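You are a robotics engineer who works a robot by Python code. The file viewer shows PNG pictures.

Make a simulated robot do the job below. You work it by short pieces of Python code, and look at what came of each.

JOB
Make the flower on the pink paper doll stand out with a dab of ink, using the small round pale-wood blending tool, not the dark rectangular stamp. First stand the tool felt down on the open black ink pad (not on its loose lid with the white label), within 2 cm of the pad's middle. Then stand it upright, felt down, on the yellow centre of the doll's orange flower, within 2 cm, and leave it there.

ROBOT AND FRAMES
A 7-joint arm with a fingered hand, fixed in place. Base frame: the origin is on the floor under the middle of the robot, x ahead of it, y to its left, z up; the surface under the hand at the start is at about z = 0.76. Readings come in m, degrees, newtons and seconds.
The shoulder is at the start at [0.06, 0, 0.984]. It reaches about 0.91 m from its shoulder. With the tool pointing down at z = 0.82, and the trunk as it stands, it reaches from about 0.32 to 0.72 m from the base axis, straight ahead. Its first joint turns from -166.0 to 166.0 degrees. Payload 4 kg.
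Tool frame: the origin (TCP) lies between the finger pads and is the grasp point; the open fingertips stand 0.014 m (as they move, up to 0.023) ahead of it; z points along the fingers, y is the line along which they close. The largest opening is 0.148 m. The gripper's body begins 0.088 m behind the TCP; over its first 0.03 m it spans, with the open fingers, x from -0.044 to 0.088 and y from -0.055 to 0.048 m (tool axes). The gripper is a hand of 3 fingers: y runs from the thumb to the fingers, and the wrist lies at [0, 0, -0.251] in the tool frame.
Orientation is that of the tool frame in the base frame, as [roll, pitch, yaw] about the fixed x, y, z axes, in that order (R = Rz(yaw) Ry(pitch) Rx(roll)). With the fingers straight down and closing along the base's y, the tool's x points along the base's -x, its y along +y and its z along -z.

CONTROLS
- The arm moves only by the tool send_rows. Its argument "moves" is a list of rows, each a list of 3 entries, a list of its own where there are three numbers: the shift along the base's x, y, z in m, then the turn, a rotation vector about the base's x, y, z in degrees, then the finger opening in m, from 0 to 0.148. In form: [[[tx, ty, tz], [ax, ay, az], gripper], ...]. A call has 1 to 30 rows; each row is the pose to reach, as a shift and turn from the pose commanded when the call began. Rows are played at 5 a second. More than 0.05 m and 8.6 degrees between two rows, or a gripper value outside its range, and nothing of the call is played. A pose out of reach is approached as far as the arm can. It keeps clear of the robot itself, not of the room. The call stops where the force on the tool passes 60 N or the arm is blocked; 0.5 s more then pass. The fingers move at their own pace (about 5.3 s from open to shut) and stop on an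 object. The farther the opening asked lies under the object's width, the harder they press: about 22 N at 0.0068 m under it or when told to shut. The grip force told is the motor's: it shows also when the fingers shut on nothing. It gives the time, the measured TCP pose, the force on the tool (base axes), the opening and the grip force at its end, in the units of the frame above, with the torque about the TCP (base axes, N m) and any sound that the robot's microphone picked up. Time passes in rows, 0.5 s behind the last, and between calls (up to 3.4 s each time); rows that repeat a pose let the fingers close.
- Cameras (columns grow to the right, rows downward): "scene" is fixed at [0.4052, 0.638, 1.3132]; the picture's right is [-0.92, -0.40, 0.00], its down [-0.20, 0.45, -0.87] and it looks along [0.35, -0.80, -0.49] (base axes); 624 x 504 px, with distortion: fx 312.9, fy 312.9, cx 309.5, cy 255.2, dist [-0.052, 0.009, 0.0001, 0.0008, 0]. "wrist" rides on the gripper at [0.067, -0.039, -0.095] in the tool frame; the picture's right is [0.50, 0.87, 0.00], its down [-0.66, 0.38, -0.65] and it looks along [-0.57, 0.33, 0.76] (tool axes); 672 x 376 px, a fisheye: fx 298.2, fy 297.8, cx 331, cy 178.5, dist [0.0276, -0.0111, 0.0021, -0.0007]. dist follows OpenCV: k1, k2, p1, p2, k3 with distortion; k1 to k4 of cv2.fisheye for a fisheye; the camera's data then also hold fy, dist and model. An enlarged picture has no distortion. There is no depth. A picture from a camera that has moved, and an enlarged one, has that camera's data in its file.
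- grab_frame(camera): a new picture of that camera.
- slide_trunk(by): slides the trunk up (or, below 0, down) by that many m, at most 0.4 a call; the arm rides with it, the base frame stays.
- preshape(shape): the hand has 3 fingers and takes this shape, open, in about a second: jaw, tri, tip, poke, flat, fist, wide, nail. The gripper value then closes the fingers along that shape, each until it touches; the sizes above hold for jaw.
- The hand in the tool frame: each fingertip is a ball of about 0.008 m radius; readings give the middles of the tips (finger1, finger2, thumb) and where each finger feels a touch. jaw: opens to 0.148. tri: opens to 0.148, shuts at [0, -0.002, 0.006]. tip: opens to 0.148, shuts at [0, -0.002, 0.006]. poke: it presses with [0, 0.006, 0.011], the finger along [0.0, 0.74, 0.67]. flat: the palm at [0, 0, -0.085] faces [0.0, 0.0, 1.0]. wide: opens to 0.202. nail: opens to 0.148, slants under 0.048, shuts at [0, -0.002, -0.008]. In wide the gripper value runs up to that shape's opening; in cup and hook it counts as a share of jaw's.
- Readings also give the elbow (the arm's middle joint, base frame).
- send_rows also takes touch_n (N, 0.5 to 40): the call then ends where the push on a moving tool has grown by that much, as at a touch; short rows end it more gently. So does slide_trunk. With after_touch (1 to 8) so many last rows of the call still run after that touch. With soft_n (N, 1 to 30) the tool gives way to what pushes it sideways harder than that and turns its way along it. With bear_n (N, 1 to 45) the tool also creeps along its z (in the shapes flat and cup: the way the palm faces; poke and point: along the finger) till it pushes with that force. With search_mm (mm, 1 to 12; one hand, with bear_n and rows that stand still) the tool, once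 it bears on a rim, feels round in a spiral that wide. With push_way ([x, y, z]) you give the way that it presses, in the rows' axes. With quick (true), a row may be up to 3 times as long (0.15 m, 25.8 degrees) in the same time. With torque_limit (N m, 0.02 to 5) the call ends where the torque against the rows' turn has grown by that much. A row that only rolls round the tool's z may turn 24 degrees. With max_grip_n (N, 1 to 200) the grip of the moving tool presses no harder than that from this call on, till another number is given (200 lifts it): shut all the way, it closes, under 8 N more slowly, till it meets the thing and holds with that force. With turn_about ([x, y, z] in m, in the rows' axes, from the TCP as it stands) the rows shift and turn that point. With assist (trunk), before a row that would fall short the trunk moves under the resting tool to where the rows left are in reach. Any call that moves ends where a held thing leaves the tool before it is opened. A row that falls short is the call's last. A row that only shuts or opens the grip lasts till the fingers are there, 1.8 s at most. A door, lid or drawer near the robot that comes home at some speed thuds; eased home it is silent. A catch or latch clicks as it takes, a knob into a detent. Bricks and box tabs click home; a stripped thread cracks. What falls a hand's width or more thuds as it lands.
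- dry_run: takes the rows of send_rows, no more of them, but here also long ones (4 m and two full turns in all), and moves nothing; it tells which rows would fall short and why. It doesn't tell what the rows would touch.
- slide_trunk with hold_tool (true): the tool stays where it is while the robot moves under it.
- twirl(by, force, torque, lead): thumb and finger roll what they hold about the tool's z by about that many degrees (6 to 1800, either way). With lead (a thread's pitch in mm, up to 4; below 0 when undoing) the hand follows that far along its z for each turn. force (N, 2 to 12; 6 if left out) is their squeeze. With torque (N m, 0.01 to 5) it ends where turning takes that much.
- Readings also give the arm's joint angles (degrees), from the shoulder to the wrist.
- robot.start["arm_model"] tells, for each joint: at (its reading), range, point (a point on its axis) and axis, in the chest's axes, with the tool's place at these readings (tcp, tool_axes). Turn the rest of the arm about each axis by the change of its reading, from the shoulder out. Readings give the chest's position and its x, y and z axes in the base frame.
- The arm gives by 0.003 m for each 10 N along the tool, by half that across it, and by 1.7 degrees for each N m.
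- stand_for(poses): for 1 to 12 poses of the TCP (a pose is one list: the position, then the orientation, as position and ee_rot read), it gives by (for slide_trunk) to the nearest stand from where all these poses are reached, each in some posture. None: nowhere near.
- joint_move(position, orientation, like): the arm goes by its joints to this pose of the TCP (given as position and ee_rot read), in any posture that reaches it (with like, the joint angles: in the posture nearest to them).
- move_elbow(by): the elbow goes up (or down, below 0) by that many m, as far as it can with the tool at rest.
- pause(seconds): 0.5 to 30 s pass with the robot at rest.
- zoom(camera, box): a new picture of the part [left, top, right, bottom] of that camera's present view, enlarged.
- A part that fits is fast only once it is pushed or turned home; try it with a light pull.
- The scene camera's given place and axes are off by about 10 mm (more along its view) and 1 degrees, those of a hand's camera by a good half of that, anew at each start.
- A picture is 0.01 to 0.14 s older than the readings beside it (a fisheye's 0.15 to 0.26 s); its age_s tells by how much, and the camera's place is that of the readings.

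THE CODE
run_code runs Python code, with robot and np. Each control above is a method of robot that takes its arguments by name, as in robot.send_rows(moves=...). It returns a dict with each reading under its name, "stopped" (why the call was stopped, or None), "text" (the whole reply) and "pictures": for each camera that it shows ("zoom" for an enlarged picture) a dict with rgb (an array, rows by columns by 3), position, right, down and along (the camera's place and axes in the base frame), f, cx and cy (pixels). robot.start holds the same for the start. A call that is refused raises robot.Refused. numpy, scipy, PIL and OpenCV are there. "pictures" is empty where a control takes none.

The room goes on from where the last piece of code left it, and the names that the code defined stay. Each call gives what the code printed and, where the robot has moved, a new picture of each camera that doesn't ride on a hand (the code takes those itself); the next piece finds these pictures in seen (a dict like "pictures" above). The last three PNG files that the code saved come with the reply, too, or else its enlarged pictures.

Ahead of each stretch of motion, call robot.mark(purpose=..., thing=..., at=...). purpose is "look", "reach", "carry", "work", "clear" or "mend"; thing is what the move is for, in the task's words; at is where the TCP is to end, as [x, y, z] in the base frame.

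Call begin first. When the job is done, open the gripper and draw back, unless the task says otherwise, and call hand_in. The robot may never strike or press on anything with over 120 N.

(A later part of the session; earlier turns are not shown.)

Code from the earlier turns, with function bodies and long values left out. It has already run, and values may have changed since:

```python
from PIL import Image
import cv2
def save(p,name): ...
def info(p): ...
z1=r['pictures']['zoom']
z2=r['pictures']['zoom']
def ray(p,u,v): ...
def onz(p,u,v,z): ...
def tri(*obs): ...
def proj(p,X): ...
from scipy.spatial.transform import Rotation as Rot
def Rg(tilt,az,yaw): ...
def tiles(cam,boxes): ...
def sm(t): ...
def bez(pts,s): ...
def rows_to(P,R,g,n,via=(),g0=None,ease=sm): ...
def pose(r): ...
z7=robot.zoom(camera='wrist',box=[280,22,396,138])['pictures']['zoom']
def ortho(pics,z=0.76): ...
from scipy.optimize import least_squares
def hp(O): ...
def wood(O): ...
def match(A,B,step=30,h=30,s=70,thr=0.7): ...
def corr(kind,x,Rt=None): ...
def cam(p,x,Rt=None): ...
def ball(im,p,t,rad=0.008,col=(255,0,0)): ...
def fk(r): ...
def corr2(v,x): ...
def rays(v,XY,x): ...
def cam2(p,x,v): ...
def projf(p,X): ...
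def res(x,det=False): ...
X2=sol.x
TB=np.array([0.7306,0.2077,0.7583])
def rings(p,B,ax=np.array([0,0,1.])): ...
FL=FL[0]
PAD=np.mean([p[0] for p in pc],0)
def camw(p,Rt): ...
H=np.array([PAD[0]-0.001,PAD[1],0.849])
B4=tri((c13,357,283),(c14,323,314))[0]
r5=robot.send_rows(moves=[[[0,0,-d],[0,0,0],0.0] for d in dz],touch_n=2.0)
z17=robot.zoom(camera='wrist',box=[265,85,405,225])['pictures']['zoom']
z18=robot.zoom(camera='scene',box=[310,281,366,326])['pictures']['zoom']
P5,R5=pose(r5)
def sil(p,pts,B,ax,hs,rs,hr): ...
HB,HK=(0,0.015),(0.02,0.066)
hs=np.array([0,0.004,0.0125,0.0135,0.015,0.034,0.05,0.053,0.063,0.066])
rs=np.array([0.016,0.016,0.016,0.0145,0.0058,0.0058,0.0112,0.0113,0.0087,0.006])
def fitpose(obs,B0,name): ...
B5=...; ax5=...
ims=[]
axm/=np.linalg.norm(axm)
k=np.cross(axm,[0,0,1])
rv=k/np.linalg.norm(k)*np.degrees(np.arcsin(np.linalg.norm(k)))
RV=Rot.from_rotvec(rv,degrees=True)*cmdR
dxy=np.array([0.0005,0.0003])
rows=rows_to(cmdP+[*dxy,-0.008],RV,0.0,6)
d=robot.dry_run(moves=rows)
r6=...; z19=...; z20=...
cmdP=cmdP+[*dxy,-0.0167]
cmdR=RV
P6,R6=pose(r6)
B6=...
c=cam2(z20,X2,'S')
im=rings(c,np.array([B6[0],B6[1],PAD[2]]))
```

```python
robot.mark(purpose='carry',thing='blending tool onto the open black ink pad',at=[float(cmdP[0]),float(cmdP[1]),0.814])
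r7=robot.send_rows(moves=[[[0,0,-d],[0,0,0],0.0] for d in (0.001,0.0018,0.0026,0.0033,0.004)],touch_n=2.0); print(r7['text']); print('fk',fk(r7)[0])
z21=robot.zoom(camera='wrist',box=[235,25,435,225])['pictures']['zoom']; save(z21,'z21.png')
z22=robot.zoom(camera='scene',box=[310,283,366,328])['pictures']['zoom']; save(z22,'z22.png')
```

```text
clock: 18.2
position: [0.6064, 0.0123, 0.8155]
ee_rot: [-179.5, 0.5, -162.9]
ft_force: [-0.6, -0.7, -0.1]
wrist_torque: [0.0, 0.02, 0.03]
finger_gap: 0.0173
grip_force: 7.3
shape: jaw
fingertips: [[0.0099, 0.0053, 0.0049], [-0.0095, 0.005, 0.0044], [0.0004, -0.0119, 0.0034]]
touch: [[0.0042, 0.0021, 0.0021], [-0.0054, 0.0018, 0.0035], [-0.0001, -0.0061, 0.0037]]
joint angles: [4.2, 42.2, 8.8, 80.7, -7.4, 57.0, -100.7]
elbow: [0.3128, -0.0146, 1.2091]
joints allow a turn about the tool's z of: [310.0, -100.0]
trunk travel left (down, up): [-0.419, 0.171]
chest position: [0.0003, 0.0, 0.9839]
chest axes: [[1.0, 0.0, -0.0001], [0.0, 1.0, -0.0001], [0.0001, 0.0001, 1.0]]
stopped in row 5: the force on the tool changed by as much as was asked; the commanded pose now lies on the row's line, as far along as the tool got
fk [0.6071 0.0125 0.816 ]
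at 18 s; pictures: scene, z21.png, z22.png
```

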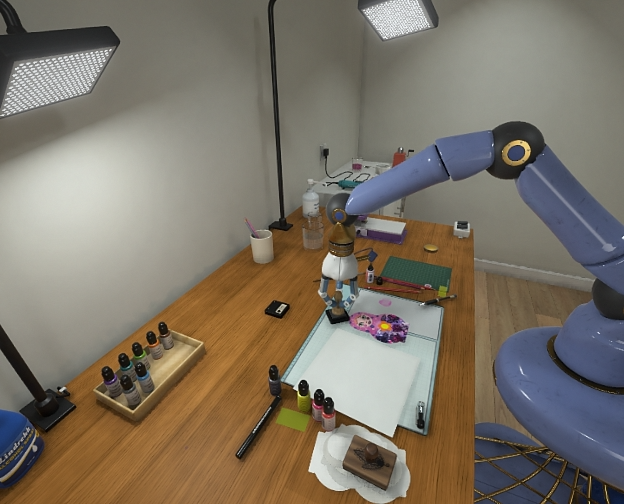

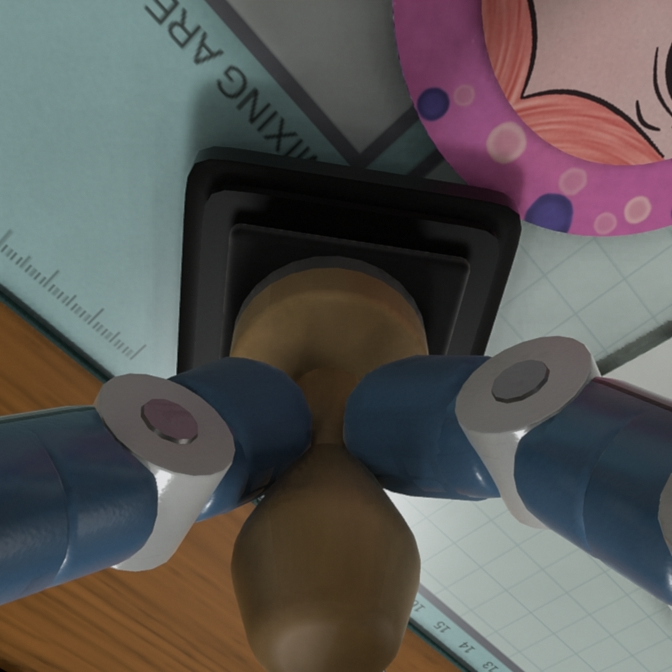

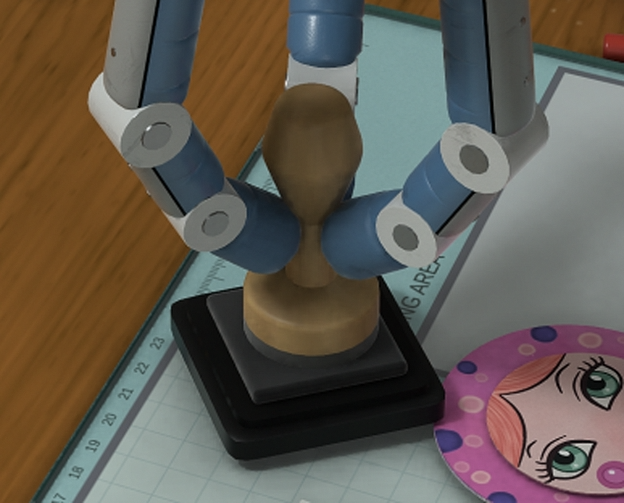

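```python
cmdP=np.array([cmdP[0],cmdP[1],0.8157])
robot.mark(purpose='work',thing='stand the blending tool felt down on the open black ink pad',at=[float(x) for x in cmdP])
r8=robot.send_rows(moves=[[[0,0,0],[0,0,0],0.03]]*3); print(r8['text']); print('fk',fk(r8)[0])
z23=robot.zoom(camera='wrist',box=[235,30,435,230])['pictures']['zoom']; save(z23,'z23.png')
z24=robot.zoom(camera='scene',box=[310,283,366,328])['pictures']['zoom']; save(z24,'z24.png')
```

```text
clock: 19.8
position: [0.6064, 0.0123, 0.8156]
ee_rot: [-179.5, 0.5, -162.9]
ft_force: [0.0, 0.9, -0.3]
mean force: [-0.17, -0.06, -0.09]
wrist_torque: [-0.03, -0.01, -0.04]
finger_gap: 0.0297
grip_force: 0.1
shape: jaw
fingertips: [[0.0203, 0.0121, 0.006], [-0.0196, 0.0111, 0.006], [-0.0003, -0.0223, 0.0065]]
joint angles: [4.1, 42.2, 8.8, 80.7, -7.4, 57.0, -100.7]
elbow: [0.3128, -0.0146, 1.2091]
joints allow a turn about the tool's z of: [310.0, -100.0]
trunk travel left (down, up): [-0.419, 0.171]
chest position: [0.0003, 0.0, 0.9839]
chest axes: [[1.0, 0.0, -0.0001], [0.0, 1.0, -0.0001], [0.0001, 0.0001, 1.0]]
fk [0.6071 0.0134 0.816 ]
at 20 s; pictures: scene, z23.png, z24.png
```

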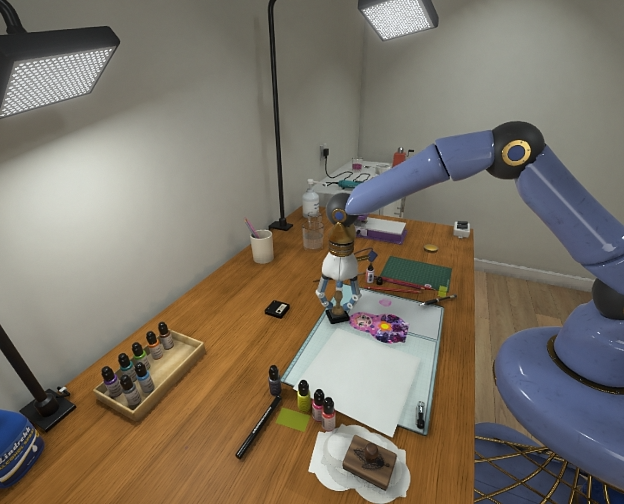

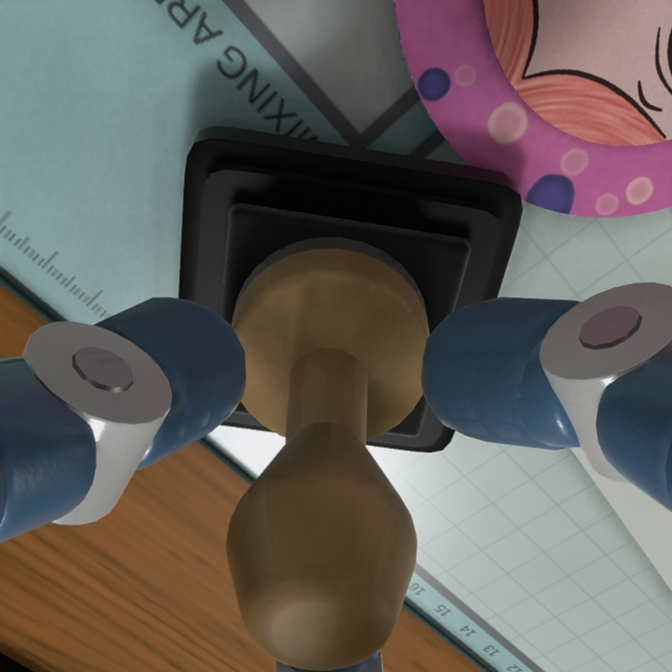

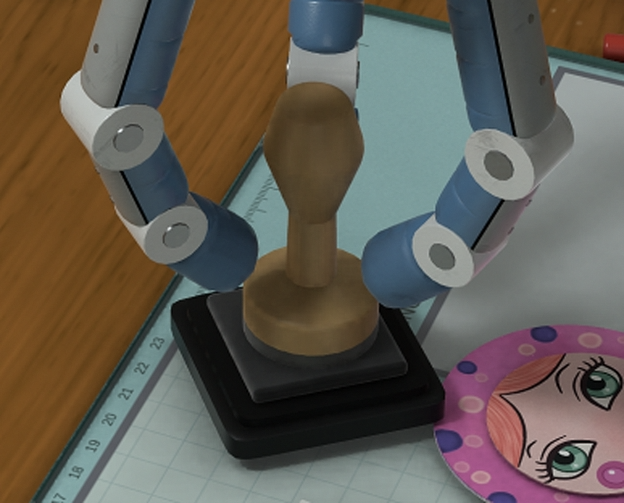

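```python
robot.mark(purpose='reach',thing='small round pale-wood blending tool',at=[float(x) for x in cmdP])
r9=robot.send_rows(moves=[[[0,0,0],[0,0,0],0.0]],max_grip_n=7.5); print(r9['text'])
z25=robot.zoom(camera='scene',box=[310,283,366,328])['pictures']['zoom']; save(z25,'z25.png')
H2=cmdP+np.array([-0.124,-0.0105,0.003])
rows=rows_to(H2,cmdR,0.0,12,via=[cmdP+[0,0,0.04],H2+[0,0,0.035]])
ok=len([t for t in (r9.get('touch') or []) if t])==3 and r9['grip_force']>6
if ok:
    robot.mark(purpose='carry',thing="blending tool onto the yellow centre of the doll's orange flower",at=[float(H2[0]),float(H2[1]),0.803])
    r10=robot.send_rows(moves=rows); print(r10['text']); cmdP=H2.copy(); P10,R10=pose(r10); print('fk',fk(r10)[0])
    z26=robot.zoom(camera='wrist',box=[230,20,440,230])['pictures']['zoom']; save(z26,'z26.png')
    z27=robot.zoom(camera='scene',box=[352,286,422,342])['pictures']['zoom']; save(z27,'z27.png')
```

```text
clock: 21.4
position: [0.6064, 0.0124, 0.8155]
ee_rot: [-179.5, 0.5, -162.9]
ft_force: [0.2, -0.1, 0.6]
mean force: [-0.01, 0.03, 0.29]
wrist_torque: [0.02, -0.03, 0.01]
finger_gap: 0.0067
grip_force: 7.3
shape: jaw
fingertips: [[0.0093, 0.0055, 0.0072], [-0.0108, 0.0059, 0.0047], [0.0005, -0.01, 0.0063]]
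touch: [[0.0023, 0.0025, 0.0061], [-0.0064, 0.0025, 0.0047], [-0.0011, -0.0051, 0.0064]]
joint angles: [4.1, 42.2, 8.8, 80.7, -7.4, 57.0, -100.7]
elbow: [0.3128, -0.0146, 1.2091]
joints allow a turn about the tool's z of: [310.0, -100.0]
trunk travel left (down, up): [-0.419, 0.171]
chest position: [0.0003, 0.0, 0.9839]
chest axes: [[1.0, 0.0, -0.0001], [0.0, 1.0, -0.0001], [0.0001, 0.0001, 1.0]]
clock: 24.1
position: [0.4826, 0.0016, 0.8187]
ee_rot: [-179.4, 0.1, -162.9]
ft_force: [0.7, 0.7, 0.1]
wrist_torque: [0.0, -0.01, 0.03]
finger_gap: 0.0064
grip_force: 8.1
shape: jaw
fingertips: [[0.0093, 0.0055, 0.0072], [-0.0108, 0.0059, 0.0047], [0.0005, -0.01, 0.0063]]
touch: [[0.0033, 0.003, 0.0057], [-0.0072, 0.0041, 0.0055], [-0.0004, -0.0039, 0.0059]]
joint angles: [7.6, 24.4, 9.9, 112.0, -6.6, 43.9, -100.9]
elbow: [0.2296, -0.0199, 1.2755]
joints allow a turn about the tool's z of: [330.0, -120.0]
trunk travel left (down, up): [-0.419, 0.171]
chest position: [0.0003, -0.0001, 0.9839]
chest axes: [[1.0, 0.0, -0.0001], [0.0, 1.0, 0.0], [0.0001, 0.0, 1.0]]
fk [0.4826 0.0022 0.818 ]
at 24 s; pictures: scene, z25.png, z26.png, z27.png
```

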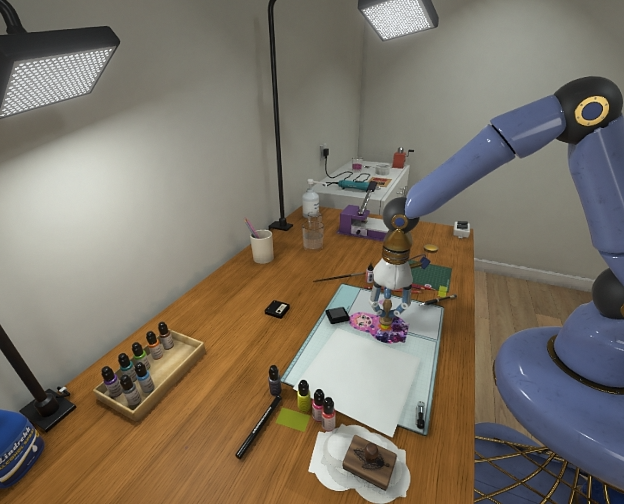

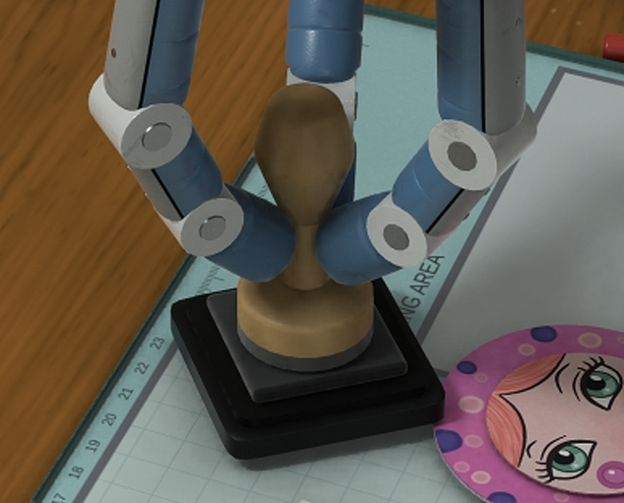

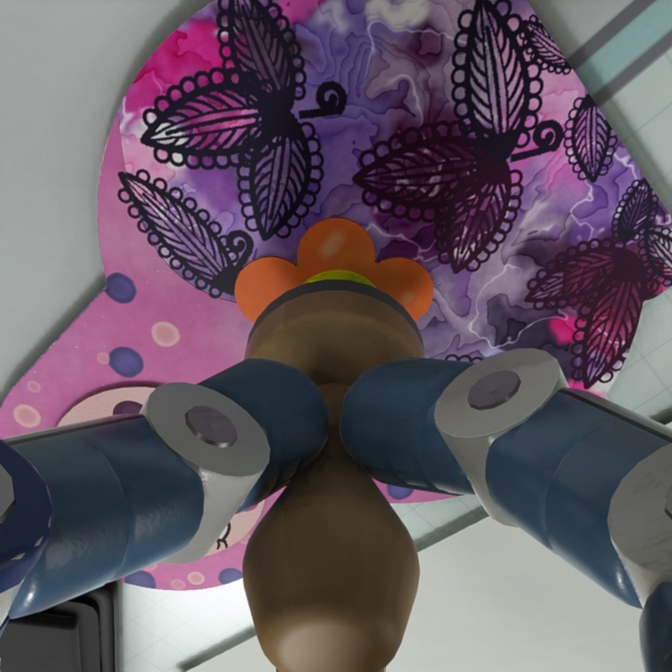

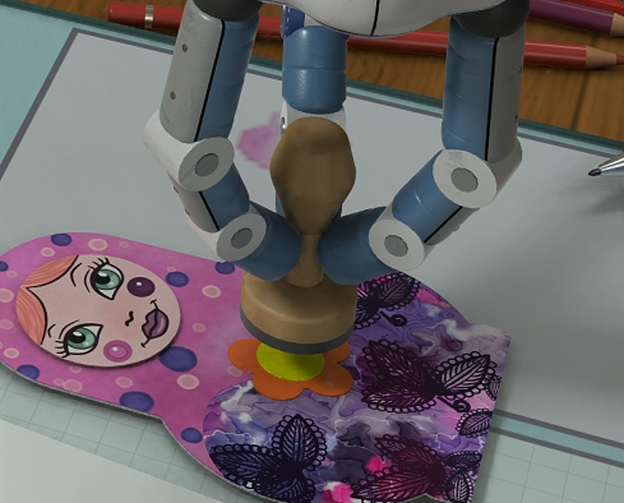

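```python
c26=camw(z26,R10); c27=cam2(z27,X2,'S')
B10,ax10=fitpose([(c26,[(335,279),(300,286),(270,305),(250,332),(245,355),(370,286),(400,306),(418,332),(423,355)],[(243,570),(248,610),(260,645),(400,645),(413,610),(419,570),(262,522),(400,522)]),
 (c27,[(242,285),(240,318),(250,338),(270,350),(298,355),(328,350),(348,336),(355,315),(357,290)],[(315,117),(292,123),(280,138),(270,170),(276,198),(337,125),(348,142),(356,176),(346,200)])],FL+[0,0,0.015],'now')
print('flower',FL,onz(c27,291,359,FL[2]),'yellow near edge',onz(c26,337,270,FL[2]),proj(c26,FL))
```

```text
now foot [0.4822 0.0069 0.7839] axis [0.0112 0.005  0.9999] tilt 0.7 wrist off [ 0.0003 -0.004   0.0004] rms 1.05
flower [0.4827 0.0025 0.7646] [0.4822 0.0027 0.7646] yellow near edge [ 0.4761 -0.0036  0.7646] [332.9859 313.9831]
at 24 s; pictures: none, as the robot has not moved
```

```python
robot.mark(purpose='carry',thing="blending tool onto the yellow centre of the doll's orange flower",at=[float(cmdP[0]),float(cmdP[1]),0.802])
dz=[0.004,0.008,0.011,0.013,0.0145,0.0157,0.0168,0.0178,0.0188,0.0198,0.0208,0.0218]
r11=robot.send_rows(moves=[[[0,-0.0007*min(1,d/0.011),-d],[0,0,0],0.0] for d in dz],touch_n=2.0); print(r11['text'])
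print('fk',fk(r11)[0]); P11,R11=pose(r11)
z28=robot.zoom(camera='wrist',box=[230,30,440,240])['pictures']['zoom']; save(z28,'z28.png')
z29=robot.zoom(camera='scene',box=[352,286,422,342])['pictures']['zoom']; save(z29,'z29.png')
```

```text
clock: 26.4
position: [0.4831, 0.0011, 0.8022]
ee_rot: [-179.4, 0.1, -162.9]
ft_force: [-0.1, -0.4, 1.5]
wrist_torque: [0.0, 0.03, -0.02]
finger_gap: 0.0066
grip_force: 7.9
shape: jaw
fingertips: [[0.0093, 0.0055, 0.0072], [-0.0108, 0.0059, 0.0047], [0.0005, -0.01, 0.0063]]
touch: [[0.0026, 0.0035, 0.006], [-0.0071, 0.0046, 0.0045], [-0.0001, -0.0044, 0.0068]]
joint angles: [7.5, 26.1, 9.6, 112.6, -7.2, 41.5, -100.6]
elbow: [0.2411, -0.0157, 1.27]
joints allow a turn about the tool's z of: [330.0, -120.0]
trunk travel left (down, up): [-0.419, 0.171]
chest position: [0.0002, -0.0001, 0.9839]
chest axes: [[1.0, 0.0, 0.0], [0.0, 1.0, 0.0], [0.0, 0.0, 1.0]]
stopped in row 9: the force on the tool changed by as much as was asked; the commanded pose now lies on the row's line, as far along as the tool got
fk [0.4831 0.0007 0.8029]
at 26 s; pictures: scene, z28.png, z29.png
```

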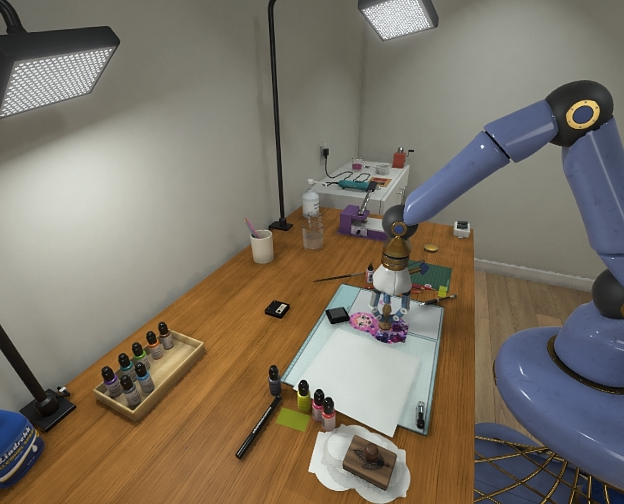

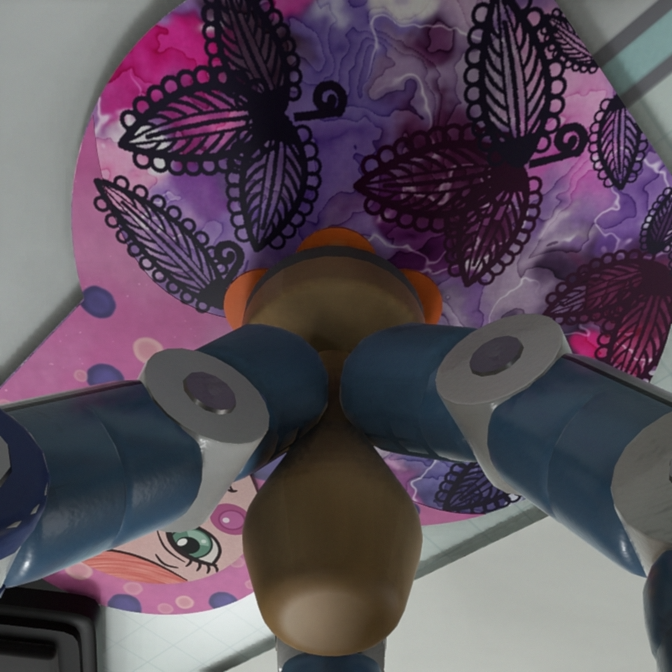

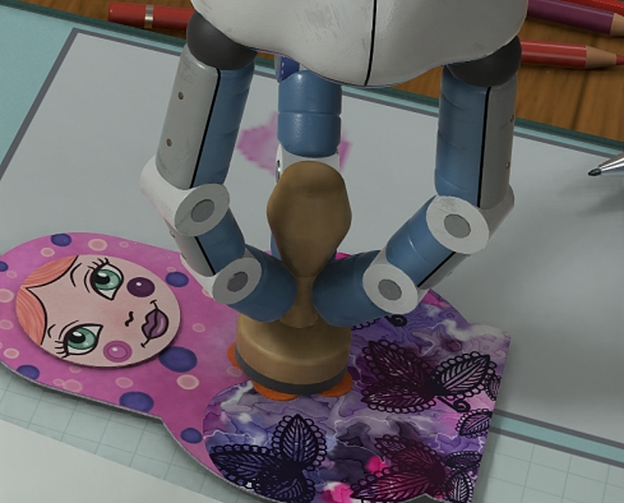

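```python
cmdP=np.array([cmdP[0],cmdP[1]-0.0007,0.8025])
UP=cmdP+[0,0,0.15]
robot.mark(purpose='clear',thing='blending tool standing on the flower',at=[float(x) for x in UP])
r12=robot.send_rows(moves=[[[0,0,0],[0,0,0],0.05]]); print(r12['text'])
if r12['finger_gap']>0.042:
    r13=robot.send_rows(moves=rows_to(UP,cmdR,0.06,10)); print(r13['text']); cmdP=UP; P13,R13=pose(r13)
z30=robot.zoom(camera='scene',box=[318,290,418,360])['pictures']['zoom']; save(z30,'z30.png')
z31=robot.zoom(camera='wrist',box=[270,0,400,130])['pictures']['zoom']; save(z31,'z31.png')
```

```text
clock: 27.9
position: [0.4832, 0.0014, 0.8022]
ee_rot: [-179.4, 0.1, -162.9]
ft_force: [-0.3, -0.2, -0.2]
mean force: [0.17, -0.09, 0.36]
wrist_torque: [-0.01, -0.02, -0.01]
finger_gap: 0.0501
grip_force: 0.0
shape: jaw
fingertips: [[0.0283, 0.0166, 0.0059], [-0.0292, 0.017, 0.0062], [-0.0001, -0.0332, 0.0057]]
joint angles: [7.5, 26.1, 9.6, 112.6, -7.2, 41.5, -100.5]
elbow: [0.2406, -0.0167, 1.2695]
joints allow a turn about the tool's z of: [330.0, -120.0]
trunk travel left (down, up): [-0.419, 0.171]
chest position: [0.0003, 0.0, 0.9839]
chest axes: [[1.0, 0.0, -0.0001], [0.0, 1.0, -0.0001], [0.0001, 0.0001, 1.0]]
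clock: 30.4
position: [0.4816, 0.0013, 0.9525]
ee_rot: [-179.4, 0.1, -162.9]
ft_force: [0.2, -0.6, -0.1]
wrist_torque: [-0.02, 0.0, 0.01]
finger_gap: 0.0593
grip_force: 0.0
shape: jaw
fingertips: [[0.033, 0.0197, 0.0061], [-0.0331, 0.0196, 0.0061], [-0.0001, -0.0382, 0.0059]]
joint angles: [9.5, 13.3, 11.7, 101.4, -3.5, 65.4, -103.8]
elbow: [0.1733, -0.0102, 1.3027]
joints allow a turn about the tool's z of: [290.0, -70.0]
trunk travel left (down, up): [-0.419, 0.171]
chest position: [0.0003, 0.0, 0.9839]
chest axes: [[1.0, 0.0, -0.0001], [0.0, 1.0, -0.0001], [0.0001, 0.0001, 1.0]]
at 30 s; pictures: scene, z30.png, z31.png
```

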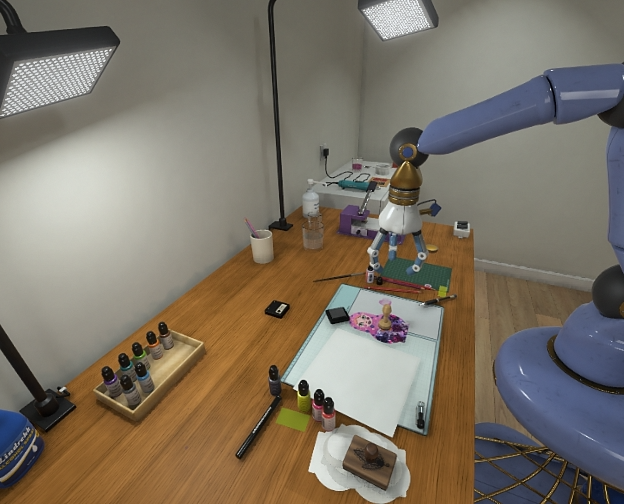

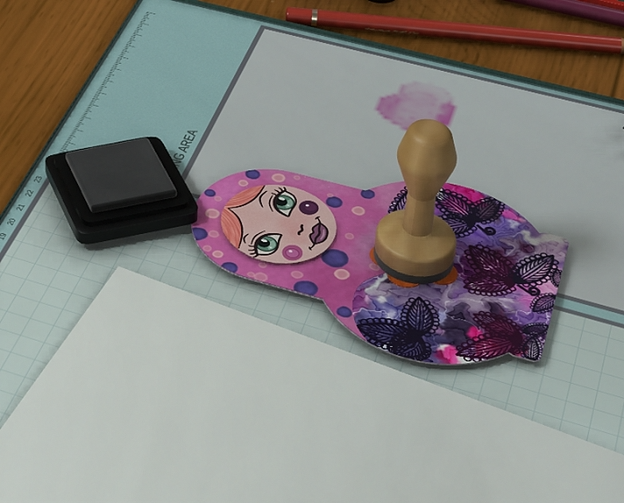

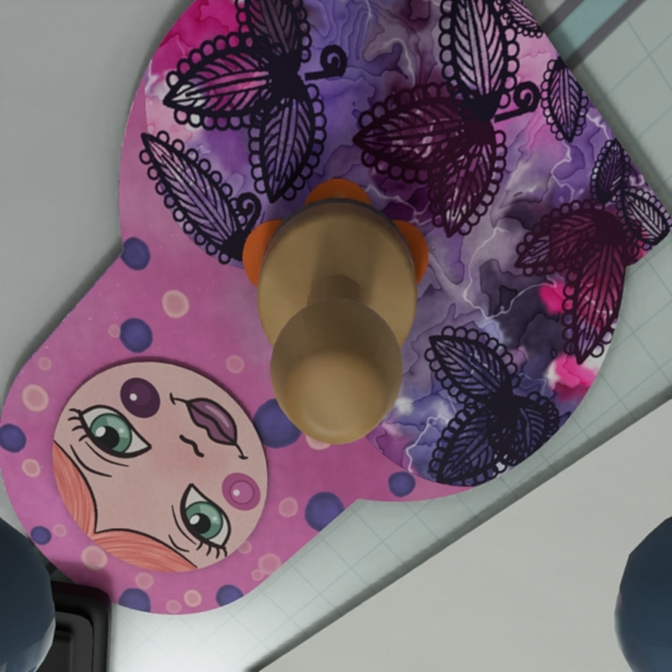

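```python
c30=cam2(z30,X2,'S')
s=least_squares(lambda x: sil(c30,[(375,240),(376,265),(390,279),(414,284),(438,279),(452,265),(456,240)],np.array([x[0],x[1],FL[2]]),np.array([0,0,1.]),hs,rs,HB)*1000,FL[:2])
print('foot',s.x,'offset mm',np.linalg.norm(s.x-FL[:2])*1000)
z32=robot.zoom(camera='scene',box=[230,270,430,400])['pictures']['zoom']
Image.fromarray(np.hstack([z1['rgb'],z32['rgb']])).save('g.png')
```

```text
foot [0.4832 0.0027] offset mm 0.5730995033657109
at 30 s; pictures: g.png
```

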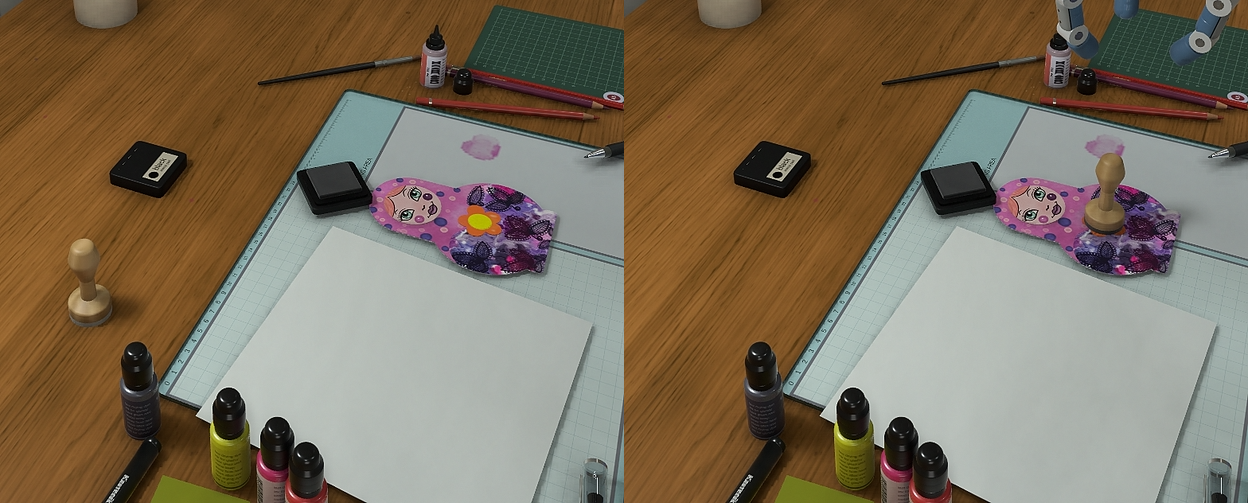

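Request:
hand_in()

```text
Handed in.
```

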